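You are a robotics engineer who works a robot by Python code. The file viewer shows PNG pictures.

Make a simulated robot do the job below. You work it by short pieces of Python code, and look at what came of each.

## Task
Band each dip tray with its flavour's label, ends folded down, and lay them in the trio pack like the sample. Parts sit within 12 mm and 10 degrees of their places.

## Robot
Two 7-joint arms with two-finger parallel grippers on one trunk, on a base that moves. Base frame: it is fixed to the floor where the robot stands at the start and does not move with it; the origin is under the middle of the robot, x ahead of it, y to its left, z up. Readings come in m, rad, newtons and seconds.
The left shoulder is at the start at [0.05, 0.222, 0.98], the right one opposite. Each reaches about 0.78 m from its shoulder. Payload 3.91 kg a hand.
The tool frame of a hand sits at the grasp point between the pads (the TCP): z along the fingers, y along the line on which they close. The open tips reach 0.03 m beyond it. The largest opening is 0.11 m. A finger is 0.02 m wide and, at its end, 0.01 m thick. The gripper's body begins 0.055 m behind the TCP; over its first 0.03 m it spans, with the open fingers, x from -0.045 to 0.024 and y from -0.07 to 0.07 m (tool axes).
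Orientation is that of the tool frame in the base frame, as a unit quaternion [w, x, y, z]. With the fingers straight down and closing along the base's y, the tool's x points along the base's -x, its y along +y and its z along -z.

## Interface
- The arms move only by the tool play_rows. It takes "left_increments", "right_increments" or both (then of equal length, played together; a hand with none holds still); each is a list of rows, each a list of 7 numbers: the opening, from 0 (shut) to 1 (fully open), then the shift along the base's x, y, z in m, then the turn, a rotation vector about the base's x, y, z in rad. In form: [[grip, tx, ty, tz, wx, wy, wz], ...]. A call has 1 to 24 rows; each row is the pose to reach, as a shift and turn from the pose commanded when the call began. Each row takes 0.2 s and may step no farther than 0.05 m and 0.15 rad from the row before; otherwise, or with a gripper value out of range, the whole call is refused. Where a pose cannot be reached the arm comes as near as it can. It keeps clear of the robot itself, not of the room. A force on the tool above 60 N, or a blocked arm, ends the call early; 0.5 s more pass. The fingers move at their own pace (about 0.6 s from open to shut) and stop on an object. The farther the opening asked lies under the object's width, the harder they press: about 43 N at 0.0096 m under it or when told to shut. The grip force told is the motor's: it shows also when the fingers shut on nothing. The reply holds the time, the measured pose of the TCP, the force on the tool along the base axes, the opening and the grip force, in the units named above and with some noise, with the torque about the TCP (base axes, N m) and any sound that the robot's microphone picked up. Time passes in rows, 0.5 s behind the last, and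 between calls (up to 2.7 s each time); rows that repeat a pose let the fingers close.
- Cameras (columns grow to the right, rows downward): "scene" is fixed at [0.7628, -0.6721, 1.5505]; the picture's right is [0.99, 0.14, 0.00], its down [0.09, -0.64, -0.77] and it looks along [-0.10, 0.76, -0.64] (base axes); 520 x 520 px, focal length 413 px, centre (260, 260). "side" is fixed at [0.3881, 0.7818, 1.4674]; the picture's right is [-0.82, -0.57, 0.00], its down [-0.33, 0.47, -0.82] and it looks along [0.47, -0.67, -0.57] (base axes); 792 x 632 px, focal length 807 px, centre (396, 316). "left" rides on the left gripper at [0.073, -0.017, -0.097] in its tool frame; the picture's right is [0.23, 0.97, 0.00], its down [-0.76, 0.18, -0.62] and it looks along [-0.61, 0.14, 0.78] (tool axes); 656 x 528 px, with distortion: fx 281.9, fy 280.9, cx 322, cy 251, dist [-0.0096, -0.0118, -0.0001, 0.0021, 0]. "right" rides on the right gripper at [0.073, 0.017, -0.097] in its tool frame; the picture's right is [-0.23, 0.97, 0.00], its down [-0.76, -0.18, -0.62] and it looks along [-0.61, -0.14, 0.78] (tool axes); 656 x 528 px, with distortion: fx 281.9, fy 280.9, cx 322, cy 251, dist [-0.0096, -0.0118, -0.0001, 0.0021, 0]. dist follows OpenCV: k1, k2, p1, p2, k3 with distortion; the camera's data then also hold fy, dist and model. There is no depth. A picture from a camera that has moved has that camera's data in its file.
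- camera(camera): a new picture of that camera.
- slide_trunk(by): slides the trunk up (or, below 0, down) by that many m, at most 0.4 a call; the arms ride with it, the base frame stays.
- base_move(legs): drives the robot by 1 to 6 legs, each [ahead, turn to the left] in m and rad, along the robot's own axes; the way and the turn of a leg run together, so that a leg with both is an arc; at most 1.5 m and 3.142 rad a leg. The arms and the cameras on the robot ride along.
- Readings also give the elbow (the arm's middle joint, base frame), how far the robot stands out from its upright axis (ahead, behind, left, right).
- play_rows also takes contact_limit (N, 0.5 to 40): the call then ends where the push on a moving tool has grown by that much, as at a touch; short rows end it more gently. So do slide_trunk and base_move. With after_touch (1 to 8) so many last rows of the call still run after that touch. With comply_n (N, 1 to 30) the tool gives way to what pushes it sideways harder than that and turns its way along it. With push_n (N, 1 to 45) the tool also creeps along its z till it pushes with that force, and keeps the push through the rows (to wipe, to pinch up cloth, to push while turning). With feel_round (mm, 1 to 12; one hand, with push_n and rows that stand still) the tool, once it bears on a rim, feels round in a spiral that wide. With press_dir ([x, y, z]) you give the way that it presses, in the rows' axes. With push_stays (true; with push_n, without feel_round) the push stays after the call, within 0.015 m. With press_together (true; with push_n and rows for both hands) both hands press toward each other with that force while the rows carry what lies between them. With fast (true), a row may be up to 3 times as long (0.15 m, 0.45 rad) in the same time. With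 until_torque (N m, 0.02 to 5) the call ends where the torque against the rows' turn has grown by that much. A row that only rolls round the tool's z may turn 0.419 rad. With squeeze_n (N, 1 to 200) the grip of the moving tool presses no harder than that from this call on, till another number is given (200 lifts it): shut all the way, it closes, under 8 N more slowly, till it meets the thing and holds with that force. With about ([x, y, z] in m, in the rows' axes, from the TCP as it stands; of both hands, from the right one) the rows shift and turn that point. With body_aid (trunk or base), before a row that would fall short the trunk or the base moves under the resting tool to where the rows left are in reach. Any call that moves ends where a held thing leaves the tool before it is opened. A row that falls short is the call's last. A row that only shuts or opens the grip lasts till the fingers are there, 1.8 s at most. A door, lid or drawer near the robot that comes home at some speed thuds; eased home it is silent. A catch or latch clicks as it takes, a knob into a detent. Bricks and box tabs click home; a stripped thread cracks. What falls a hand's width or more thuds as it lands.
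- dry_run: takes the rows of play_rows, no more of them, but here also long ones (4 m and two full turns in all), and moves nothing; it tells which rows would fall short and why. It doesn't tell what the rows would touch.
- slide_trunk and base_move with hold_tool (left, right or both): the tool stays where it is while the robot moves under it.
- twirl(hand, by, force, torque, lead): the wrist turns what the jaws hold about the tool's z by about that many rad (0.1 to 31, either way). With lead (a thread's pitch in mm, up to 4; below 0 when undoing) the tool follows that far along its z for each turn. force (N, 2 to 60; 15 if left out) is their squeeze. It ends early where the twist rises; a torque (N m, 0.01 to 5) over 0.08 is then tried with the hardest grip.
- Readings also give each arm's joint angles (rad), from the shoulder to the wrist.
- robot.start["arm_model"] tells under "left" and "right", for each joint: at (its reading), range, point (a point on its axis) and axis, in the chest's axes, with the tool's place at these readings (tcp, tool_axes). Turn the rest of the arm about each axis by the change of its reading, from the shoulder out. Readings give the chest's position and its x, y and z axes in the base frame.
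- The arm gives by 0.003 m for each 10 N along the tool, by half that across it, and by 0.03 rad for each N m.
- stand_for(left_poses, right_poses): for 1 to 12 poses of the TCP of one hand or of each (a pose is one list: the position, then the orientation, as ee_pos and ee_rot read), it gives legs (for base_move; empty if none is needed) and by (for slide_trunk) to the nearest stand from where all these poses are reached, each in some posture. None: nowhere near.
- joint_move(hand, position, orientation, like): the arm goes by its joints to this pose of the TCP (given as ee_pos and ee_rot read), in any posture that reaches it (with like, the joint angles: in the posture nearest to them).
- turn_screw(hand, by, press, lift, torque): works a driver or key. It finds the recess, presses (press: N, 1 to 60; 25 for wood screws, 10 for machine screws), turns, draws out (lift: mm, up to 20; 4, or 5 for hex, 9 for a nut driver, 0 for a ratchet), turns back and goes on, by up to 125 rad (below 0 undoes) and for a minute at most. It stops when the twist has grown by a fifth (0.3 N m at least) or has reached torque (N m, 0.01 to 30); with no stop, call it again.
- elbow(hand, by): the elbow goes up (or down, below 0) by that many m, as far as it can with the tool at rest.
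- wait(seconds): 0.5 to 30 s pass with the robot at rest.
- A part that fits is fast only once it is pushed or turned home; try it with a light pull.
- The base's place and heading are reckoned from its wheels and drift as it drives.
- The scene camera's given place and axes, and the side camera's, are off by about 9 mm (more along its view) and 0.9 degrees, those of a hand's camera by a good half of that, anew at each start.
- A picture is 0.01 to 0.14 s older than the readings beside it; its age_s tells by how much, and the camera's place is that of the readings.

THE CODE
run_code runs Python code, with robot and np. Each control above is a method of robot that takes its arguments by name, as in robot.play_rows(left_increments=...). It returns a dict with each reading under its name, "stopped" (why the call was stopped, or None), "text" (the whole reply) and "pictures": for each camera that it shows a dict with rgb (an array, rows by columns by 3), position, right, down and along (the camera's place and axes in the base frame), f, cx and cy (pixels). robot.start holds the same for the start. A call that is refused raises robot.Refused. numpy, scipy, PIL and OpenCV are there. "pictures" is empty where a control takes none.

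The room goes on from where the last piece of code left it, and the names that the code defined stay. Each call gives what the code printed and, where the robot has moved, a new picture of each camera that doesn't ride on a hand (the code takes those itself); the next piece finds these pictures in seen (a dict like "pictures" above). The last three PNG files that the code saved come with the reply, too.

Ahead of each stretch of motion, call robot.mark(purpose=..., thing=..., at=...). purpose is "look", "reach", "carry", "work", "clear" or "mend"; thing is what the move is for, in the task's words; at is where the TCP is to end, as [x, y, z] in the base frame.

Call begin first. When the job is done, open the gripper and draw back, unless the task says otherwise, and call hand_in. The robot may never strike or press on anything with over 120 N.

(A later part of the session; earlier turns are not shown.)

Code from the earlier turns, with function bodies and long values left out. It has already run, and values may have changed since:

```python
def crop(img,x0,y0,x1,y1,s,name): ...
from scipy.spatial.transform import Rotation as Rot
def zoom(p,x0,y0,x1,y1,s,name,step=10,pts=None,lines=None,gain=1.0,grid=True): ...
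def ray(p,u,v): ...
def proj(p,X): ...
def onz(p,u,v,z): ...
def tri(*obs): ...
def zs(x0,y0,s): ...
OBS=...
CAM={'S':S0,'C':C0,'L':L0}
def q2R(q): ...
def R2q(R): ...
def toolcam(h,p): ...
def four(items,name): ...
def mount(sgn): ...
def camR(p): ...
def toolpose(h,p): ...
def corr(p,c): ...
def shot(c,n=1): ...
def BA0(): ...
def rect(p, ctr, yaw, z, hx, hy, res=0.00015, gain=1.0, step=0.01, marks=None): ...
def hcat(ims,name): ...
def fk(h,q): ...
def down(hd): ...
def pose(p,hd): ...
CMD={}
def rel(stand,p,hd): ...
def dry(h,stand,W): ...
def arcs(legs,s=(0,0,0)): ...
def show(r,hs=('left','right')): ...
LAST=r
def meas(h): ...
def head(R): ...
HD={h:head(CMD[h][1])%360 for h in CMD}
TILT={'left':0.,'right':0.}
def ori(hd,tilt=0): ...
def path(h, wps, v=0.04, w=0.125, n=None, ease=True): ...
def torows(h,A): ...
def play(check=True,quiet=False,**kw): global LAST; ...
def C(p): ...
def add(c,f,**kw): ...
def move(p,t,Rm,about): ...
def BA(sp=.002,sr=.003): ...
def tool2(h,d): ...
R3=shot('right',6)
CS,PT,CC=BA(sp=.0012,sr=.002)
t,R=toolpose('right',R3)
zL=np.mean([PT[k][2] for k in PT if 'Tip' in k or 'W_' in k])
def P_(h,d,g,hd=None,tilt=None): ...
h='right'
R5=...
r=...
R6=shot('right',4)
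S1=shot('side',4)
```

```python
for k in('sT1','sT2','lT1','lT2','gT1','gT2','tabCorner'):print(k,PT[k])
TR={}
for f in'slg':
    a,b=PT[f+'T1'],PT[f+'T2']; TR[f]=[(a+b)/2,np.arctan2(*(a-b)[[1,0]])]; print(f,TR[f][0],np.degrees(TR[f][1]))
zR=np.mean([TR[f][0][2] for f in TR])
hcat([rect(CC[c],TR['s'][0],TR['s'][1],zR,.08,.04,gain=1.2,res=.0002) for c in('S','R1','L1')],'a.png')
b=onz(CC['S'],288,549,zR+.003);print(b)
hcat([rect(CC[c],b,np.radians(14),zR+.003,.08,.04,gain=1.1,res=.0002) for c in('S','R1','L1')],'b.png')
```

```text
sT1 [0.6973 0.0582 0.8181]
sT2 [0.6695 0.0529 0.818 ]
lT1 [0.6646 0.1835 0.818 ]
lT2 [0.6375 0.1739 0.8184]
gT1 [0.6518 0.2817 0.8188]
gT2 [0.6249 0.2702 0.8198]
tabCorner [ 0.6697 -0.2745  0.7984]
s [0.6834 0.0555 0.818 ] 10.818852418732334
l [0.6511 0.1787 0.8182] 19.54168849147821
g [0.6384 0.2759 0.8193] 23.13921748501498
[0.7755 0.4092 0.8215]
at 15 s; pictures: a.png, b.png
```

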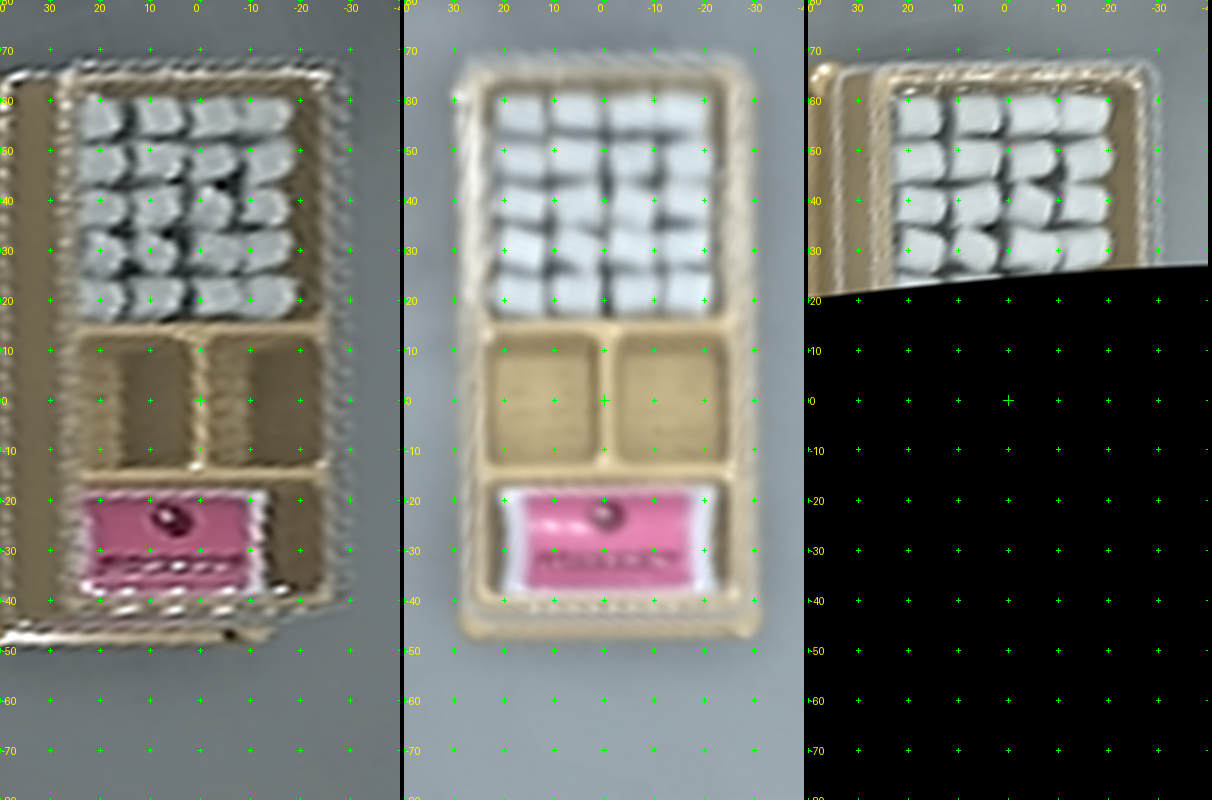

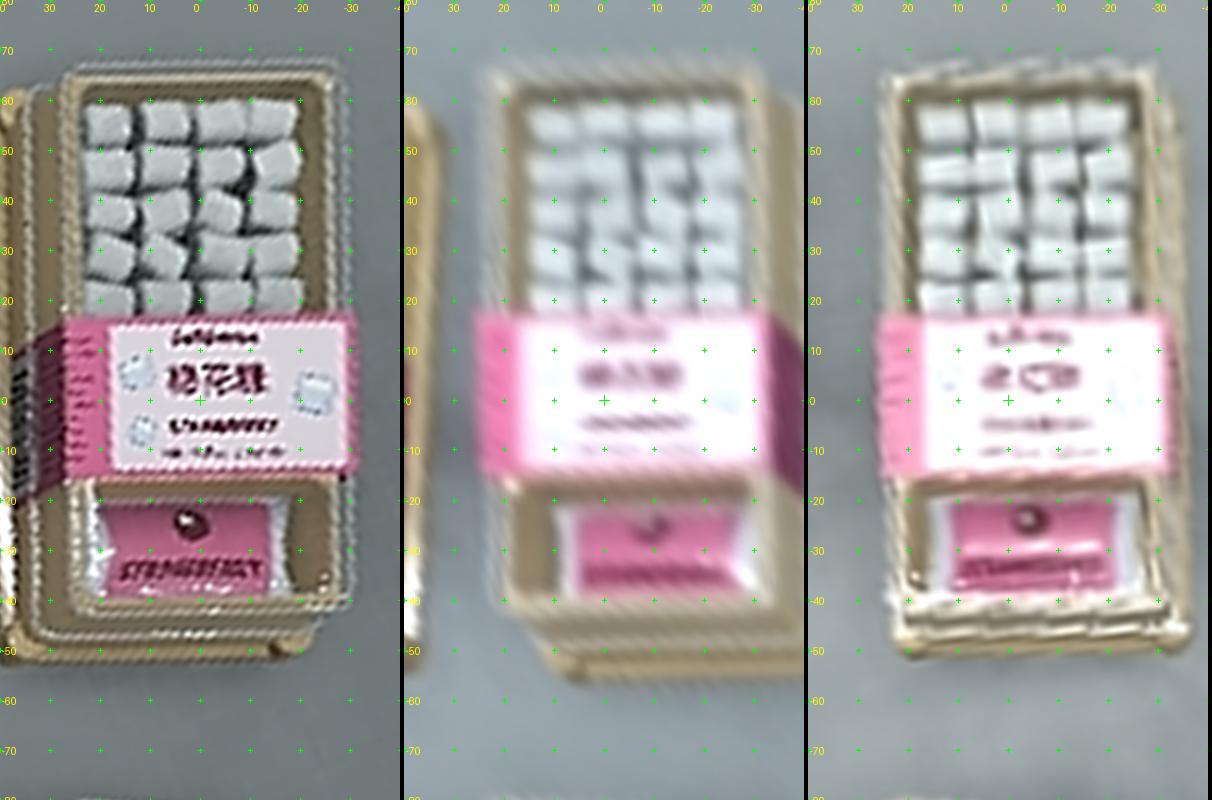

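```python
def axes(yaw): return np.array([np.cos(yaw),np.sin(yaw),0]),np.array([-np.sin(yaw),np.cos(yaw),0])
def atz(p,z): return np.array([p[0],p[1],z])
ex,ey=axes(TR['s'][1]); pl=TR['s'][0]+ey*.040+ex*.0005; hd=np.degrees(TR['s'][1])-90
robot.mark(purpose='carry',thing='strawberry label onto the strawberry dip tray',at=list(map(float,atz(pl,.847))))
A=path('right',[([.855,-.158,.92],33,.030),([.715,.04,.912],-58,.030),(atz(pl,.862),hd,.030)],v=.03,w=.13); print(len(A))
r=play(right=A)
R7=shot('right',6); zoom(R7,100,0,480,300,3.3,'a.png',gain=1.3,step=20,pts=proj(C(R7),np.array(list(PT.values()))))
S1=shot('side',4); zoom(S1,450,330,590,450,8,'b.png',gain=1.3)
```

```text
19
t 19.3 stopped None
right [0.6736, 0.0955, 0.8632] [0.001, 0.771, -0.637, 0.0] F [-1.2, -0.4, -0.6] T [0.01, -0.01, -0.01] w 0.0317 g 7.7 q [2.29, 0.239, -2.367, 2.161, -1.138, 0.778, 2.981]
   right joints allow a turn about the tool's z of [0.175, -6.109]
  cmd [0.6764 0.0949 0.862 ] -79.18 cam [0.6732 0.0953 0.8641] -79.21
at 19 s; pictures: scene, side, a.png, b.png
```

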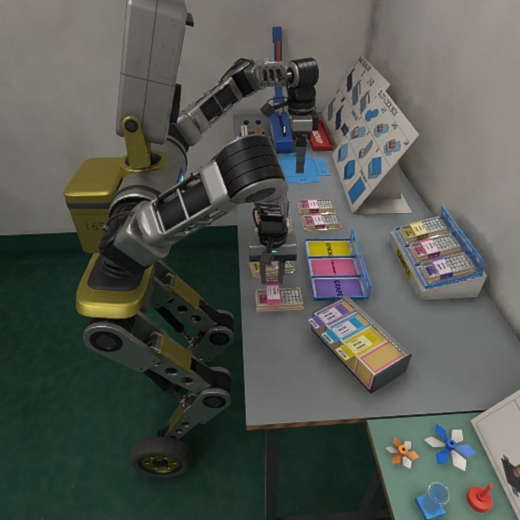

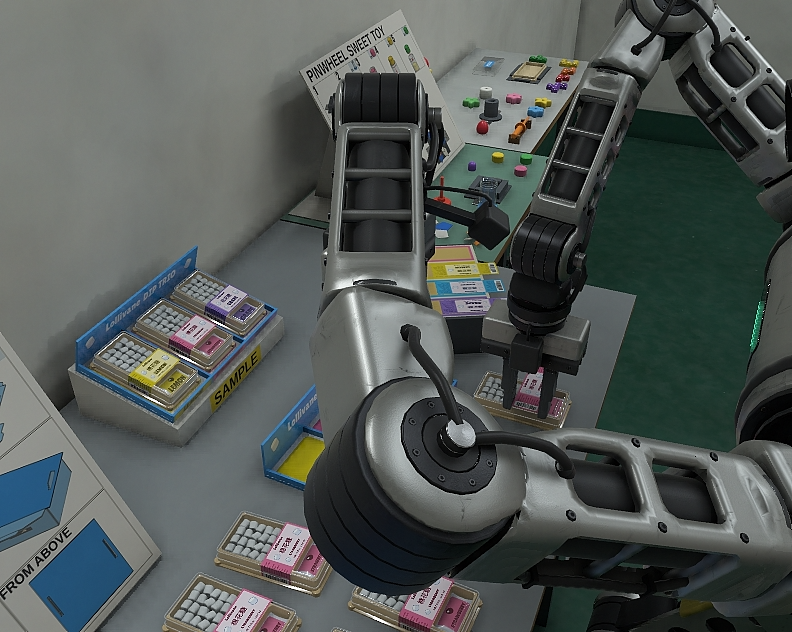

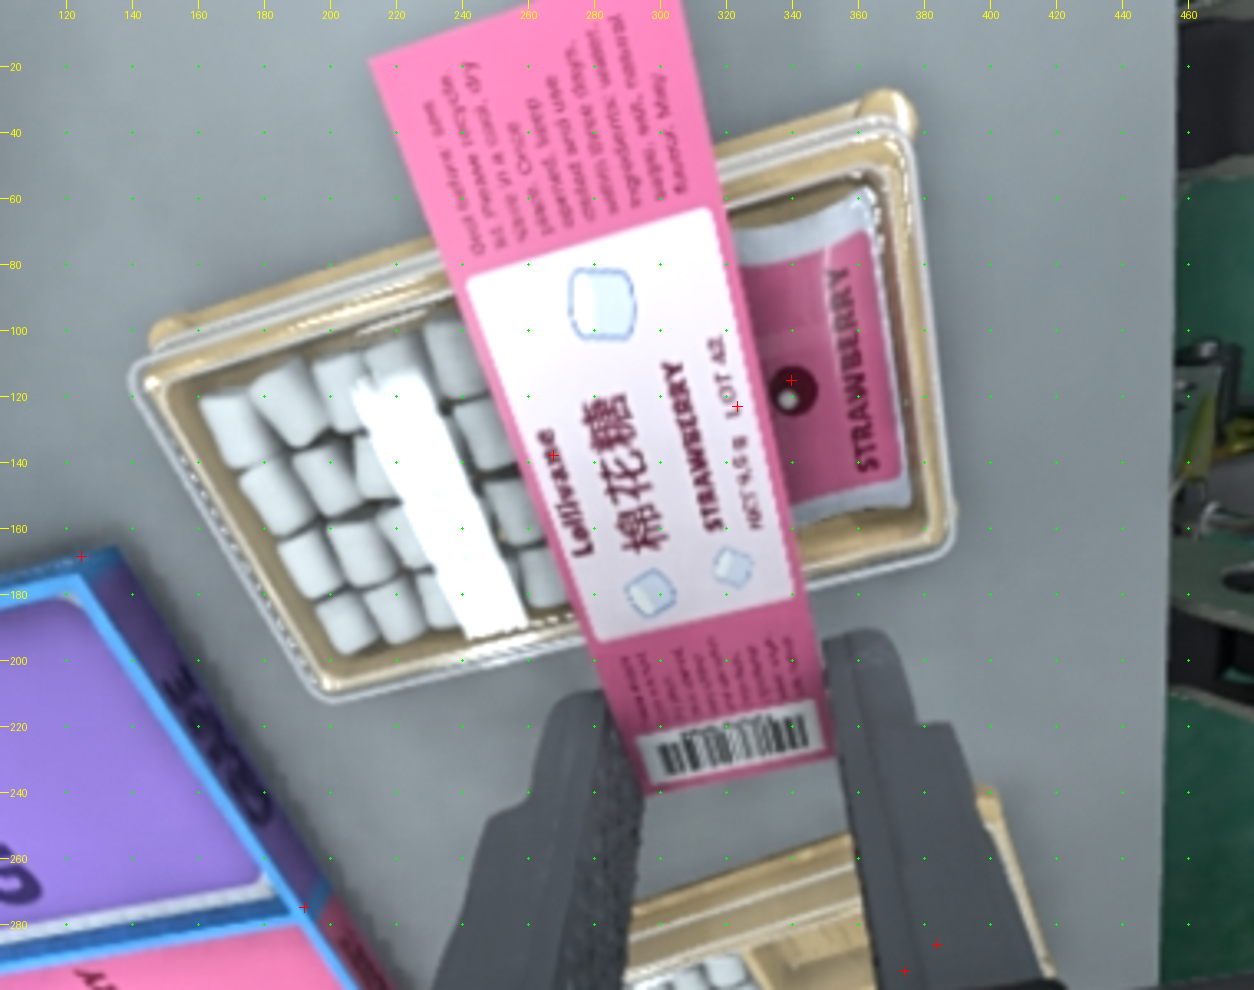

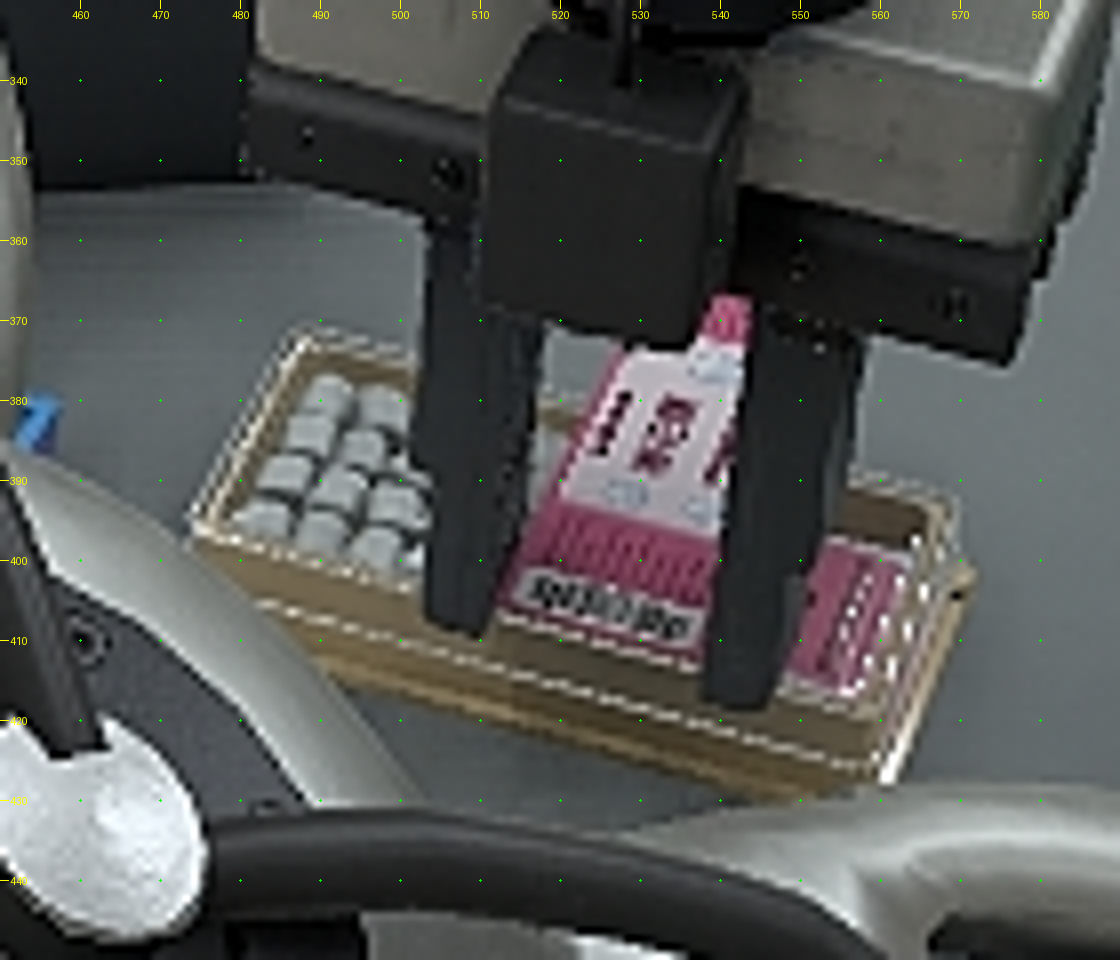

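```python
def tcam(p):
    # camera in a frame with the TCP at the origin, x = tool x, z up (y = -tool y)
    return move(corr(toolcam(p['cam'],p),CS[p['cam']]),np.zeros(3),Rot.from_rotvec([np.pi,0,0]),np.zeros(3))
hcat([rect(tcam(R7),[.04,0],np.pi/2,-z,.08,.055,gain=1.2,res=.00016) for z in(.041,.024)],'a.png')
hcat([rect(CC[c],TR['s'][0],TR['s'][1],.823,.08,.045,gain=1.2,res=.0002) for c in('S','R2','L1')],'b.png')
```

```text
at 19 s; pictures: a.png, b.png
```

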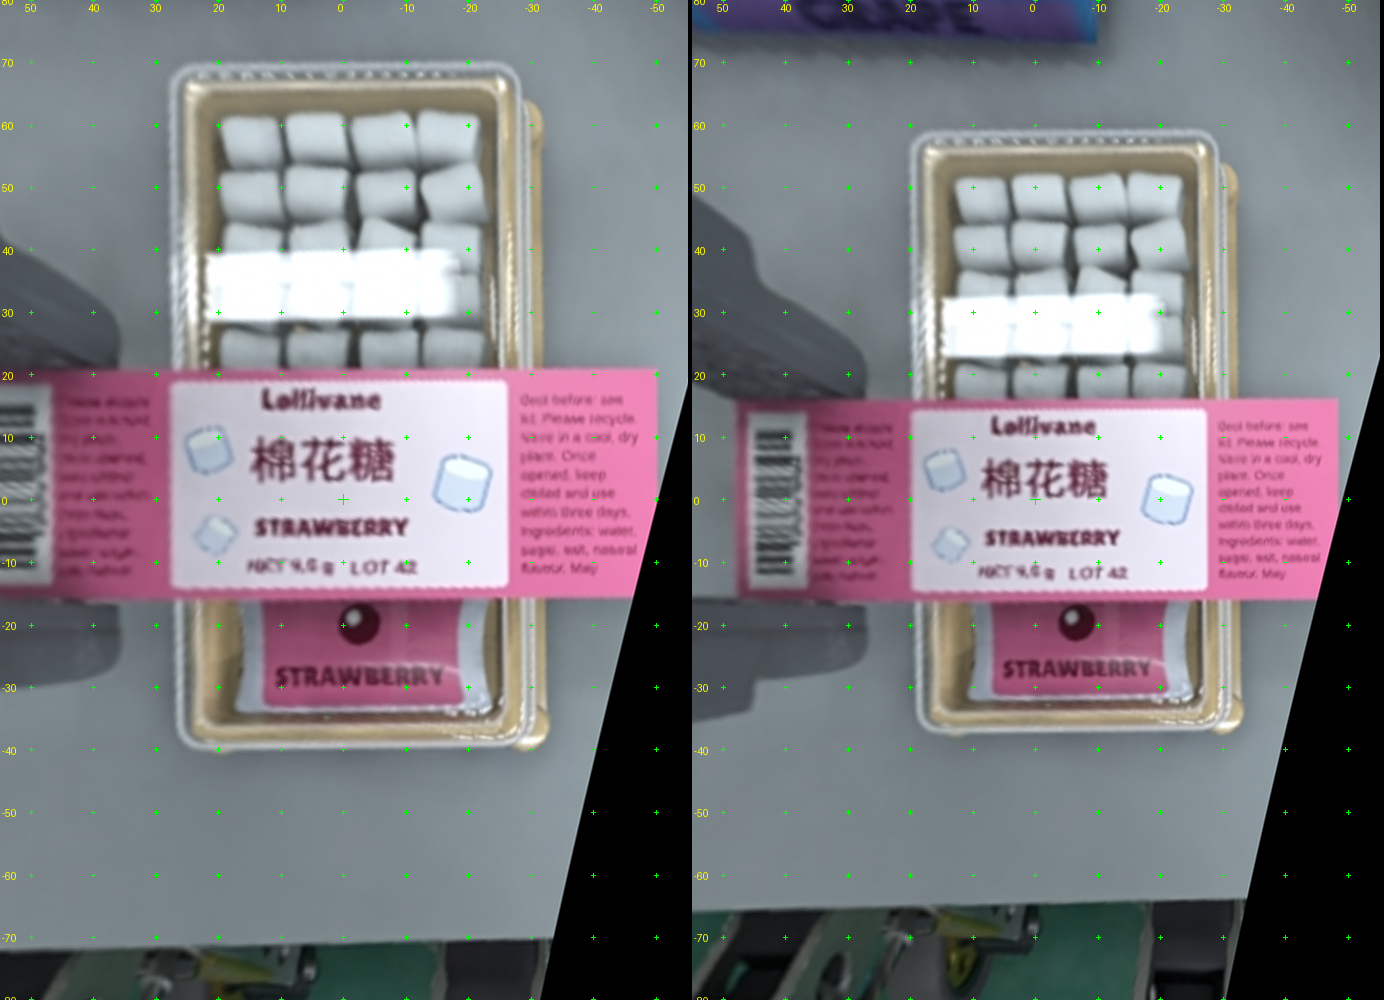

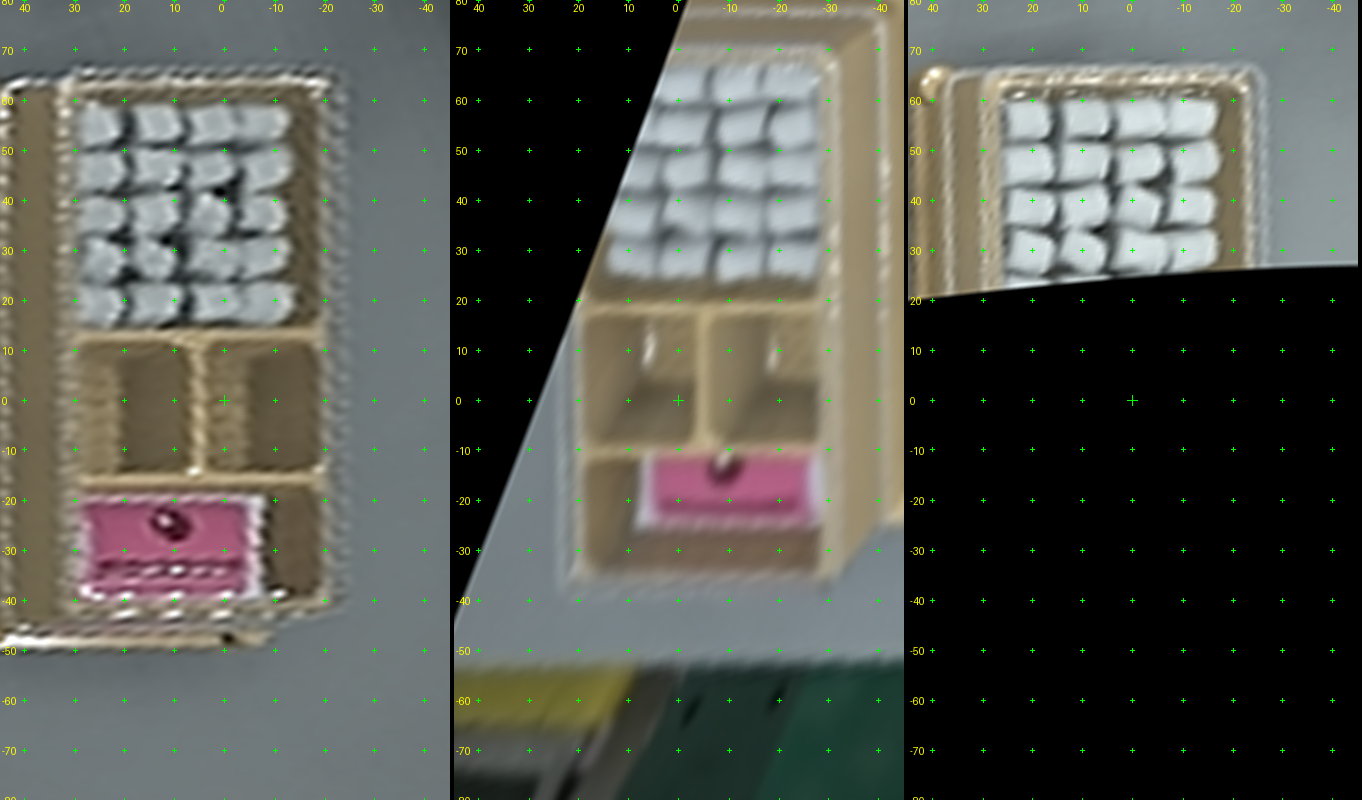

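```python
hd=HD[h]+0.7
r=play(right=[P_(h,[.2,-2.5,3],.030,hd),P_(h,[.3,-3.4,7],.030,hd),P_(h,[.3,-3.4,11.5],.030,hd),P_(h,[.3,-3.4,15],.030,hd)]+[P_(h,[.3,-3.4,z],.030,hd) for z in(16.5,17.5,18.3,19,19.6)],contact_limit=2.5)
R8=shot('right',6); hcat([rect(tcam(R8),[.04,0],np.pi/2,-.024,.08,.06,gain=1.2,res=.00016)],'a.png')
S1=shot('side',4); zoom(S1,450,330,590,450,8,'b.png',gain=1.3)
```

```text
t 21.9 stopped stopped in row 9 (right hand): the force on the tool changed by as much as was asked; the commanded pose now lies on the row's line, as far along as the tool got
right [0.6797, 0.0966, 0.8444] [0.0, 0.773, -0.634, -0.001] F [-0.3, -0.2, 2.3] T [-0.03, 0.0, 0.01] w 0.0317 g 7.5 q [2.239, 0.213, -2.398, 2.129, -1.182, 0.745, 2.983]
   right joints allow a turn about the tool's z of [0.175, -6.109]
   stopped in row 9 (right hand) the force on the tool changed by as much as was asked; the commanded pose now lies on the row's line, as far along as the tool got
  cmd [0.68   0.0966 0.8446] -78.74 cam [0.6803 0.0966 0.8447] -78.74
at 22 s; pictures: scene, side, a.png, b.png
```

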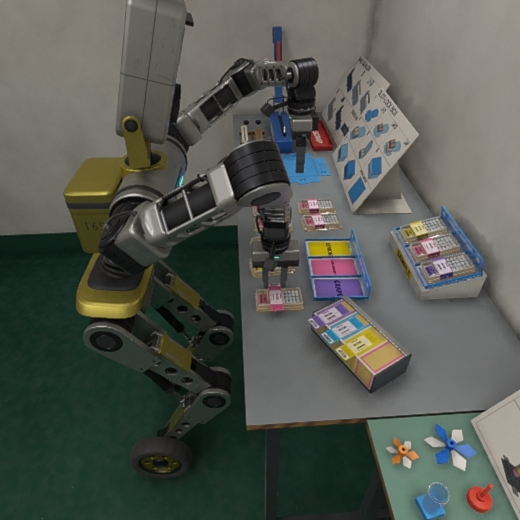

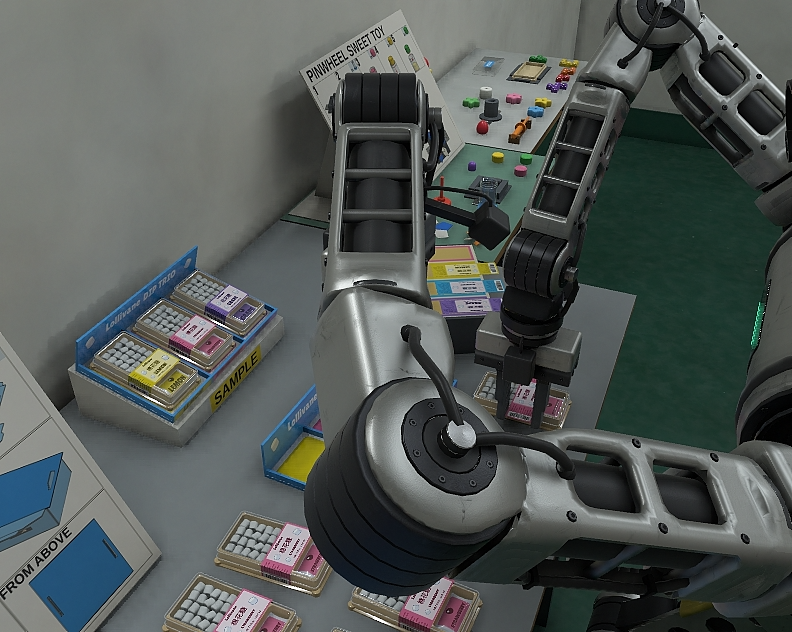

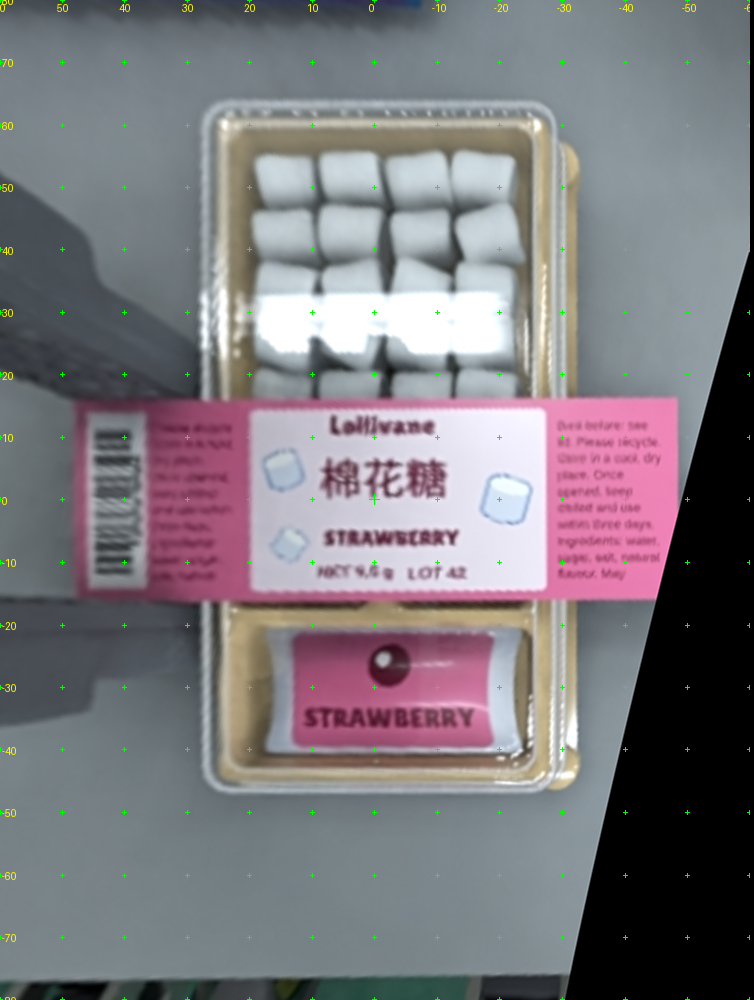

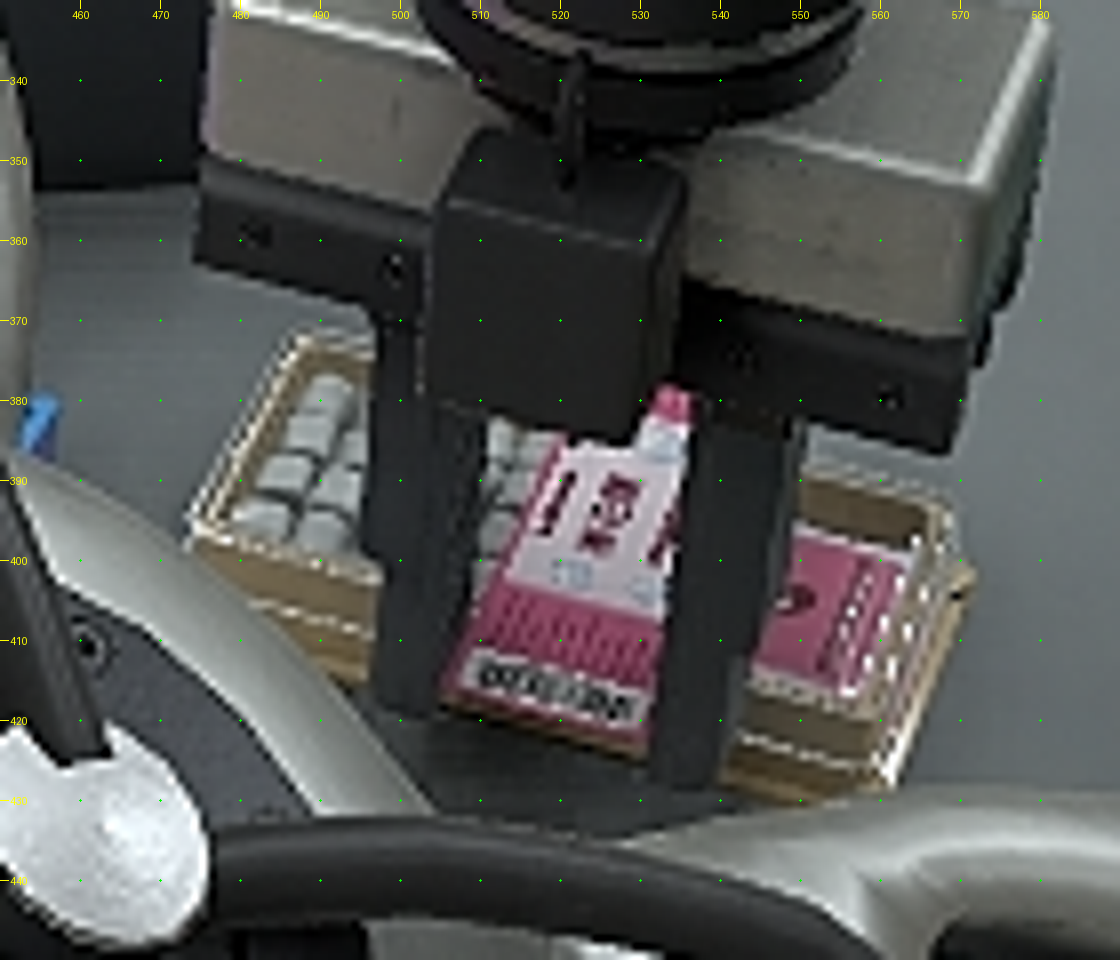

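```python
t,R=CMD['right']; BAND={'s':(t+R.apply([.0406,0,.024]),HD['right']+90)}; print(BAND)
yawD=np.radians(39.87); eD,nD=axes(yawD); G0=np.array([.8763,-.1636,.884])+nD*.0003
GP={'s':G0,'l':G0+nD*.048,'g':G0+nD*.144}
robot.mark(purpose='clear',thing='strawberry label',at=list(map(float,tool2(h,[-3,0,-20]))))
r=play(right=[P_(h,[0,0,0],.040),P_(h,[0,0,0],.040),P_(h,[-1,0,-7],.040),P_(h,[-2,0,-22],.040)])
R9=shot('right',4); hcat([rect(tcam(R9),[.042,0],np.pi/2,-.046,.08,.06,gain=1.2,res=.0002)],'a.png')
robot.mark(purpose='reach',thing='strawberry label on its tray (left hand); lemon label (right hand)',at=list(map(float,atz(BAND['s'][0],.851))))
AR=path('right',[([.715,.06,.912],-60,.040),(atz(GP['l']-eD*.015+nD*.015,.915),28,.040),(atz(GP['l'],.898),39.87,.040)],v=.03,w=.13)
AL=path('left',[(atz(BAND['s'][0],.96)+[0,.10,0],190,.045),(atz(BAND['s'][0],.872),BAND['s'][1]+180,.030)],n=len(AR)-3)
AL=np.vstack([[P_('left',[0,0,0],.11)]]*5+[AL]); print(len(AR),len(AL))
r=play(left=AL,right=AR)
L2=shot('left',6); R10=shot('right',6)
hcat([rect(tcam(L2),[0,0],np.pi,-.051,.08,.06,gain=1.2,res=.00016)],'b.png')
```

```text
{'s': (array([0.6879, 0.0568, 0.8205]), np.float64(11.262273504280373))}
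t 23.4 stopped None
right [0.6792, 0.098, 0.8647] [0.0, 0.774, -0.633, -0.001] F [-0.1, -0.2, 0.3] T [0.03, 0.01, -0.01] w 0.0397 g 0.0 q [2.279, 0.243, -2.356, 2.131, -1.122, 0.801, 2.946]
   right joints allow a turn about the tool's z of [0.349, -6.109]
  cmd [0.6796 0.0986 0.8666] -78.74 cam [0.6799 0.0988 0.8662] -78.67
18 20
t 27.8 stopped None
left [0.6846, 0.0556, 0.8712] [0.0, -0.1, 0.995, 0.002] F [-0.2, -0.5, 0.0] T [-0.02, 0.01, 0.01] w 0.0317 g 0.1 q [1.756, -0.126, -1.768, 1.588, -1.389, 1.354, -1.422]
right [0.8439, -0.1287, 0.897] [0.001, 0.938, 0.345, 0.0] F [0.7, 1.0, -0.3] T [-0.03, -0.02, 0.02] w 0.0397 g 0.1 q [1.991, 1.014, -2.084, 1.684, -1.37, 1.4, 0.047]
   left joints allow a turn about the tool's z of [1.571, -4.712]
   right joints allow a turn about the tool's z of [2.967, -2.967]
  cmd [0.6879 0.0568 0.872 ] 191.26 cam [0.6863 0.0541 0.8729] -168.54
  cmd [ 0.8453 -0.1265  0.898 ] 39.87 cam [ 0.8438 -0.129   0.8981] 40.44
at 28 s; pictures: scene, side, a.png, b.png
```

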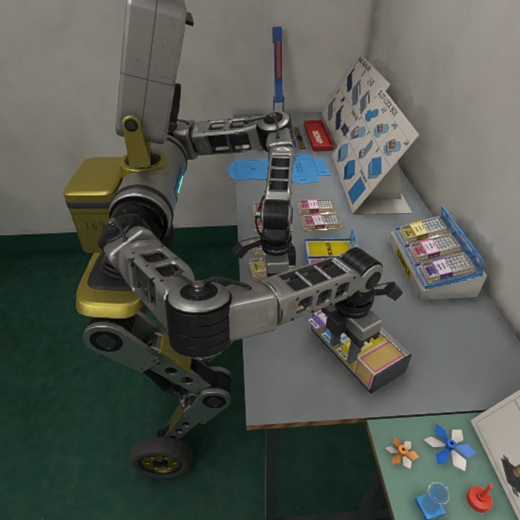

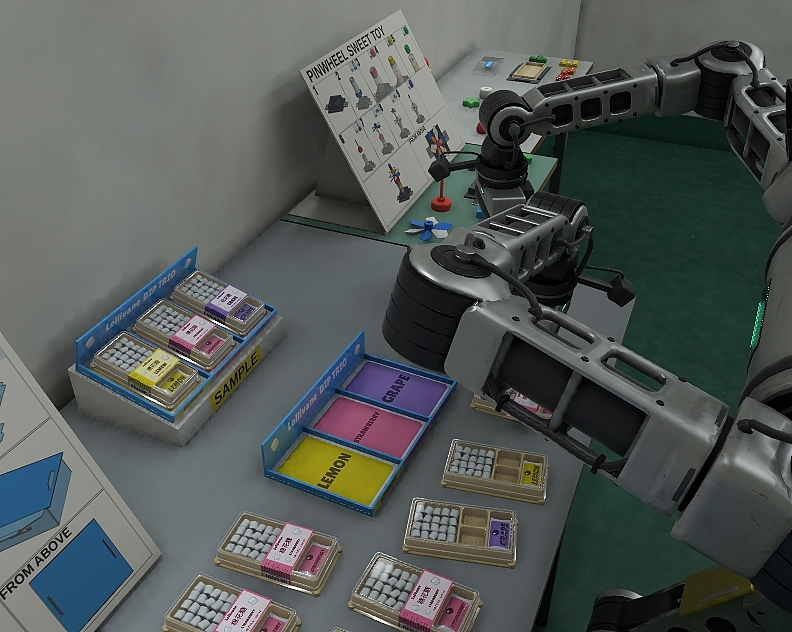

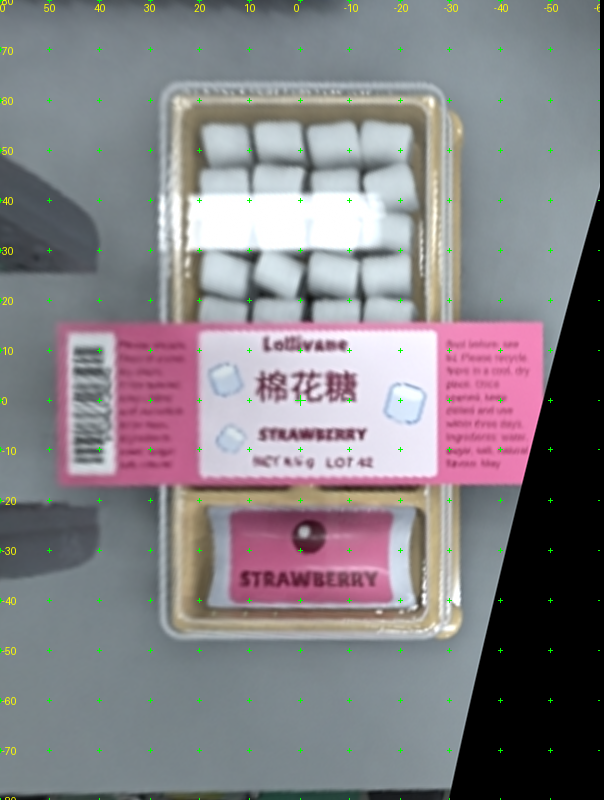

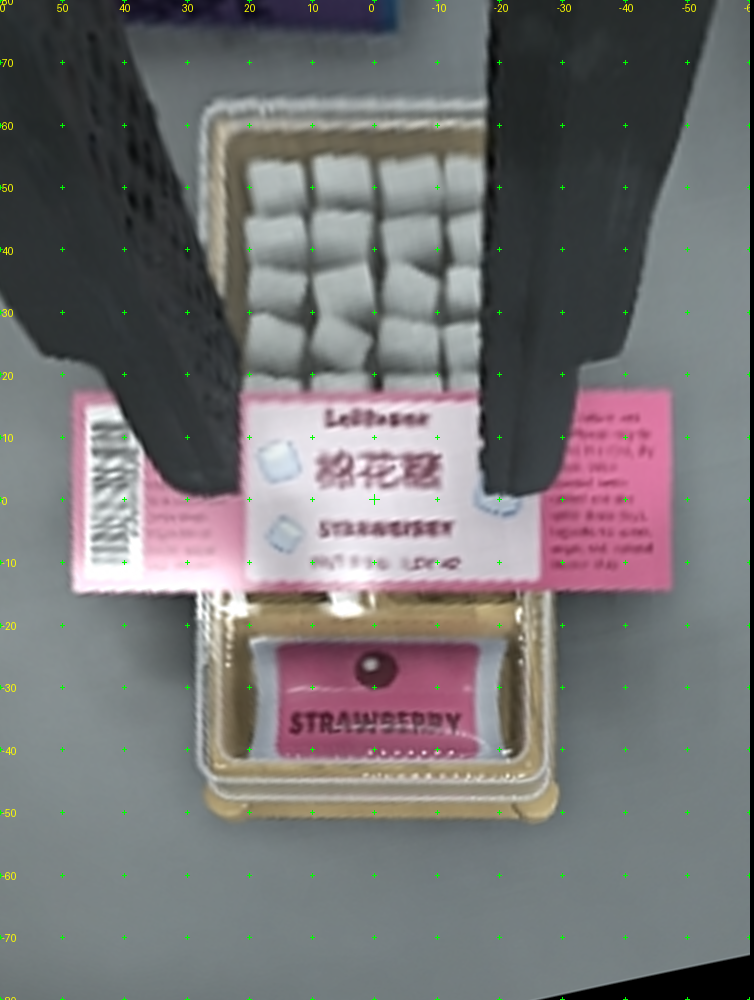

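```python
for hh in('left','right'):
    t,R=meas(hh); print(hh,t,head(R))
L3=shot('left',6); R10=shot('right',6)
hcat([rect(tcam(L3),[0,0],np.pi,-.0517,.08,.06,gain=1.2,res=.00018),rect(tcam(R10),[.04,0],np.pi/2,-.0375,.08,.06,gain=1.2,res=.00018)],'b.png')
def fkw(h,r):
    p,R,_=fk(h,r[h+'_joint angles']); M=np.array(r['chest axes']).T; return np.array(r['chest position'])+M@p
print(fkw('left',LAST),fkw('right',LAST),LAST['chest position'])
```

```text
left [0.6863 0.0541 0.8729] -168.54259056417442
right [ 0.8438 -0.129   0.8981] 40.43562328376927
[0.6848 0.055  0.8715] [ 0.8432 -0.1288  0.897 ] [0.3415, 0.1194, 1.0707]
at 28 s; pictures: b.png
```

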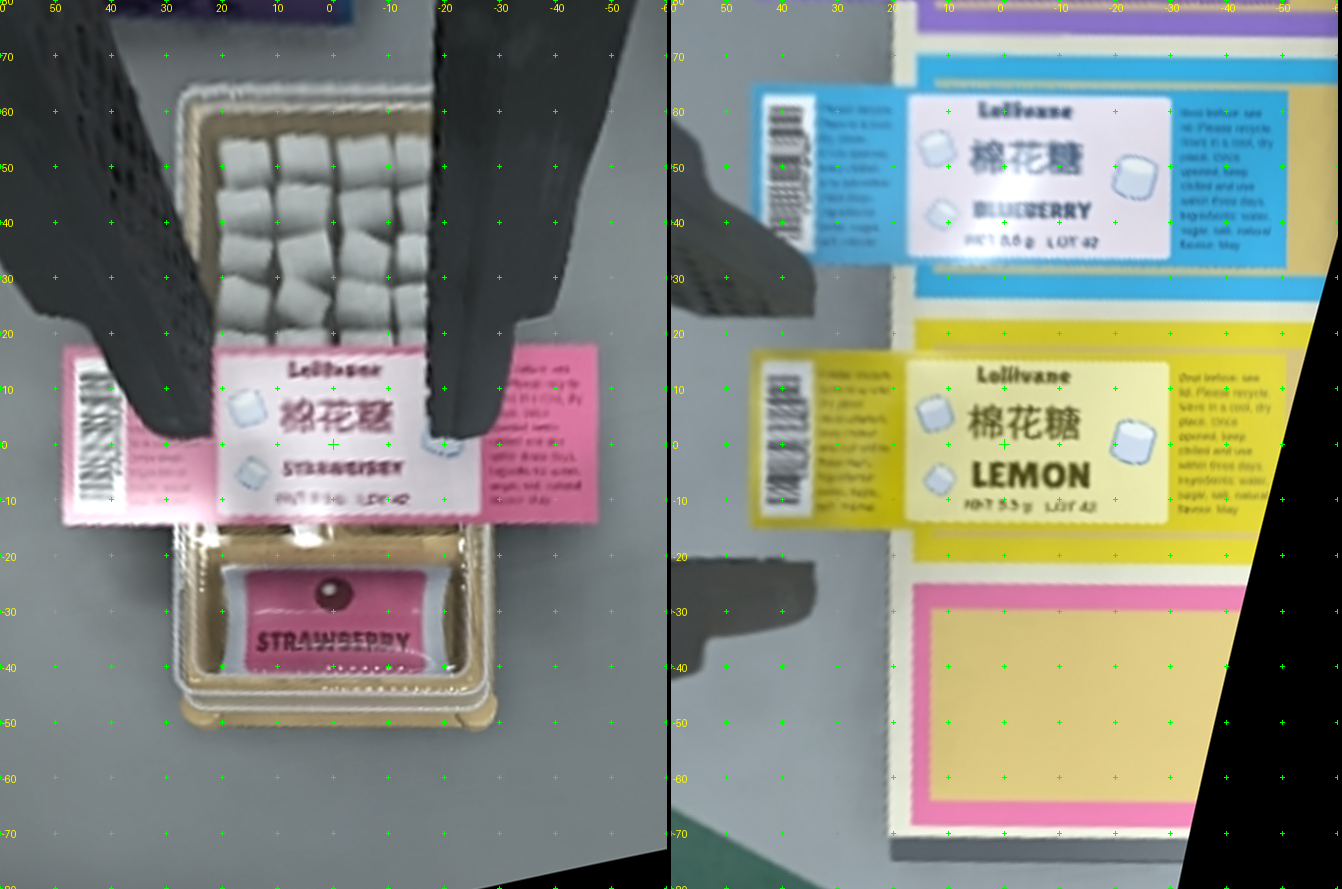

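```python
h='left'
robot.mark(purpose='work',thing='strawberry label: press it onto the lid',at=list(map(float,tool2(h,[-1,0,22]))))
c0=CMD[h][0].copy()
r=play(left=[P_(h,[-1,0,z],.030) for z in(4,9,14,18,20,21.3,22.3,23.3,24.3,25.3)],contact_limit=6)
print(c0,fkw(h,r))
L4=shot('left',6)
hcat([rect(tcam(L4),[0,0],np.pi,-.030,.08,.06,gain=1.2,res=.00016)],'b.png')
```

```text
t 30.6 stopped stopped in row 10 (left hand): the force on the tool changed by as much as was asked; the commanded pose now lies on the row's line, as far along as the tool got
left [0.6875, 0.0566, 0.8512] [0.001, -0.1, 0.995, 0.001] F [1.1, 0.7, 0.2] T [0.0, 0.02, 0.02] w 0.0317 g 0.2 q [1.717, -0.127, -1.805, 1.58, -1.426, 1.321, -1.424]
   left joints allow a turn about the tool's z of [1.571, -4.538]
   stopped in row 10 (left hand) the force on the tool changed by as much as was asked; the commanded pose now lies on the row's line, as far along as the tool got
  cmd [0.6885 0.0573 0.8512] 191.43 cam [0.6896 0.058  0.8511] -168.57
[0.6879 0.0568 0.872 ] [0.6876 0.0571 0.8498]
at 31 s; pictures: scene, side, b.png
```

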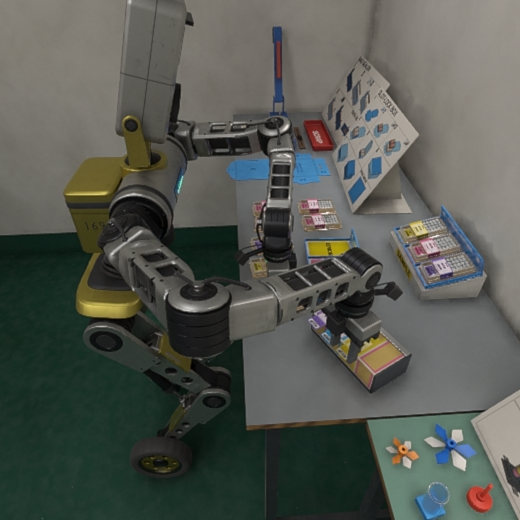

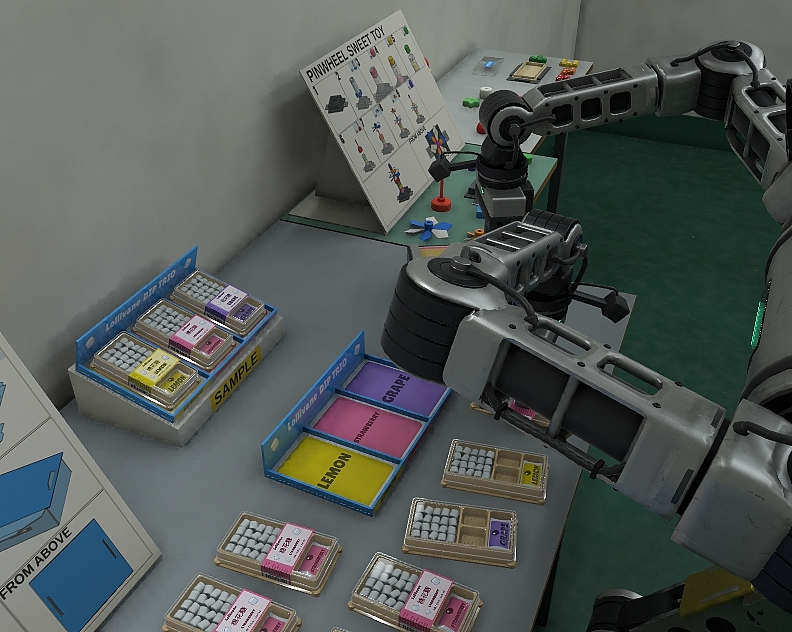

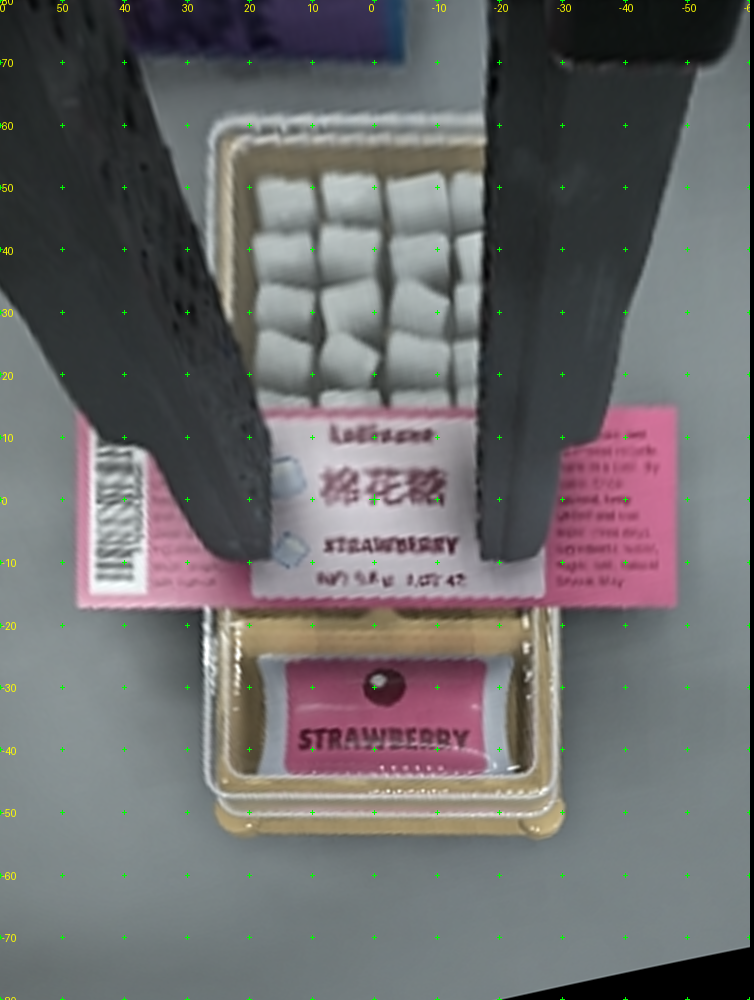

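```python
for k in('packFR','packFL','div1','div2','hdrTopR','hdrTopL'):print(k,PT[k])
v=PT['packFL']-PT['packFR']; yawP=np.arctan2(v[1],v[0])-np.pi/2; eP,nP=axes(yawP); pc=(PT['packFL']+PT['packFR'])/2+eP*.069; print(np.degrees(yawP),pc)
hcat([rect(CC[c],pc,yawP,.801,.085,.06,gain=1.2,res=.0002) for c in('S','L1')],'a.png')
hcat([rect(CC[c],pc,yawP,.8112,.085,.13,gain=1.2,res=.0002) for c in('L1',)],'b.png')
hcat([rect(CC[c],pc,yawP,.8112,.085,.13,gain=1.2,res=.0002) for c in('S',)],'c.png')
```

```text
packFR [0.7803 0.0716 0.812 ]
packFL [0.7415 0.3125 0.8123]
div1 [0.7699 0.1534 0.811 ]
div2 [0.7572 0.2319 0.8105]
hdrTopR [0.9145 0.0946 0.8496]
hdrTopL [0.8767 0.3334 0.8487]
9.160768984760859 [0.829  0.203  0.8121]
at 31 s; pictures: a.png, b.png, c.png
```

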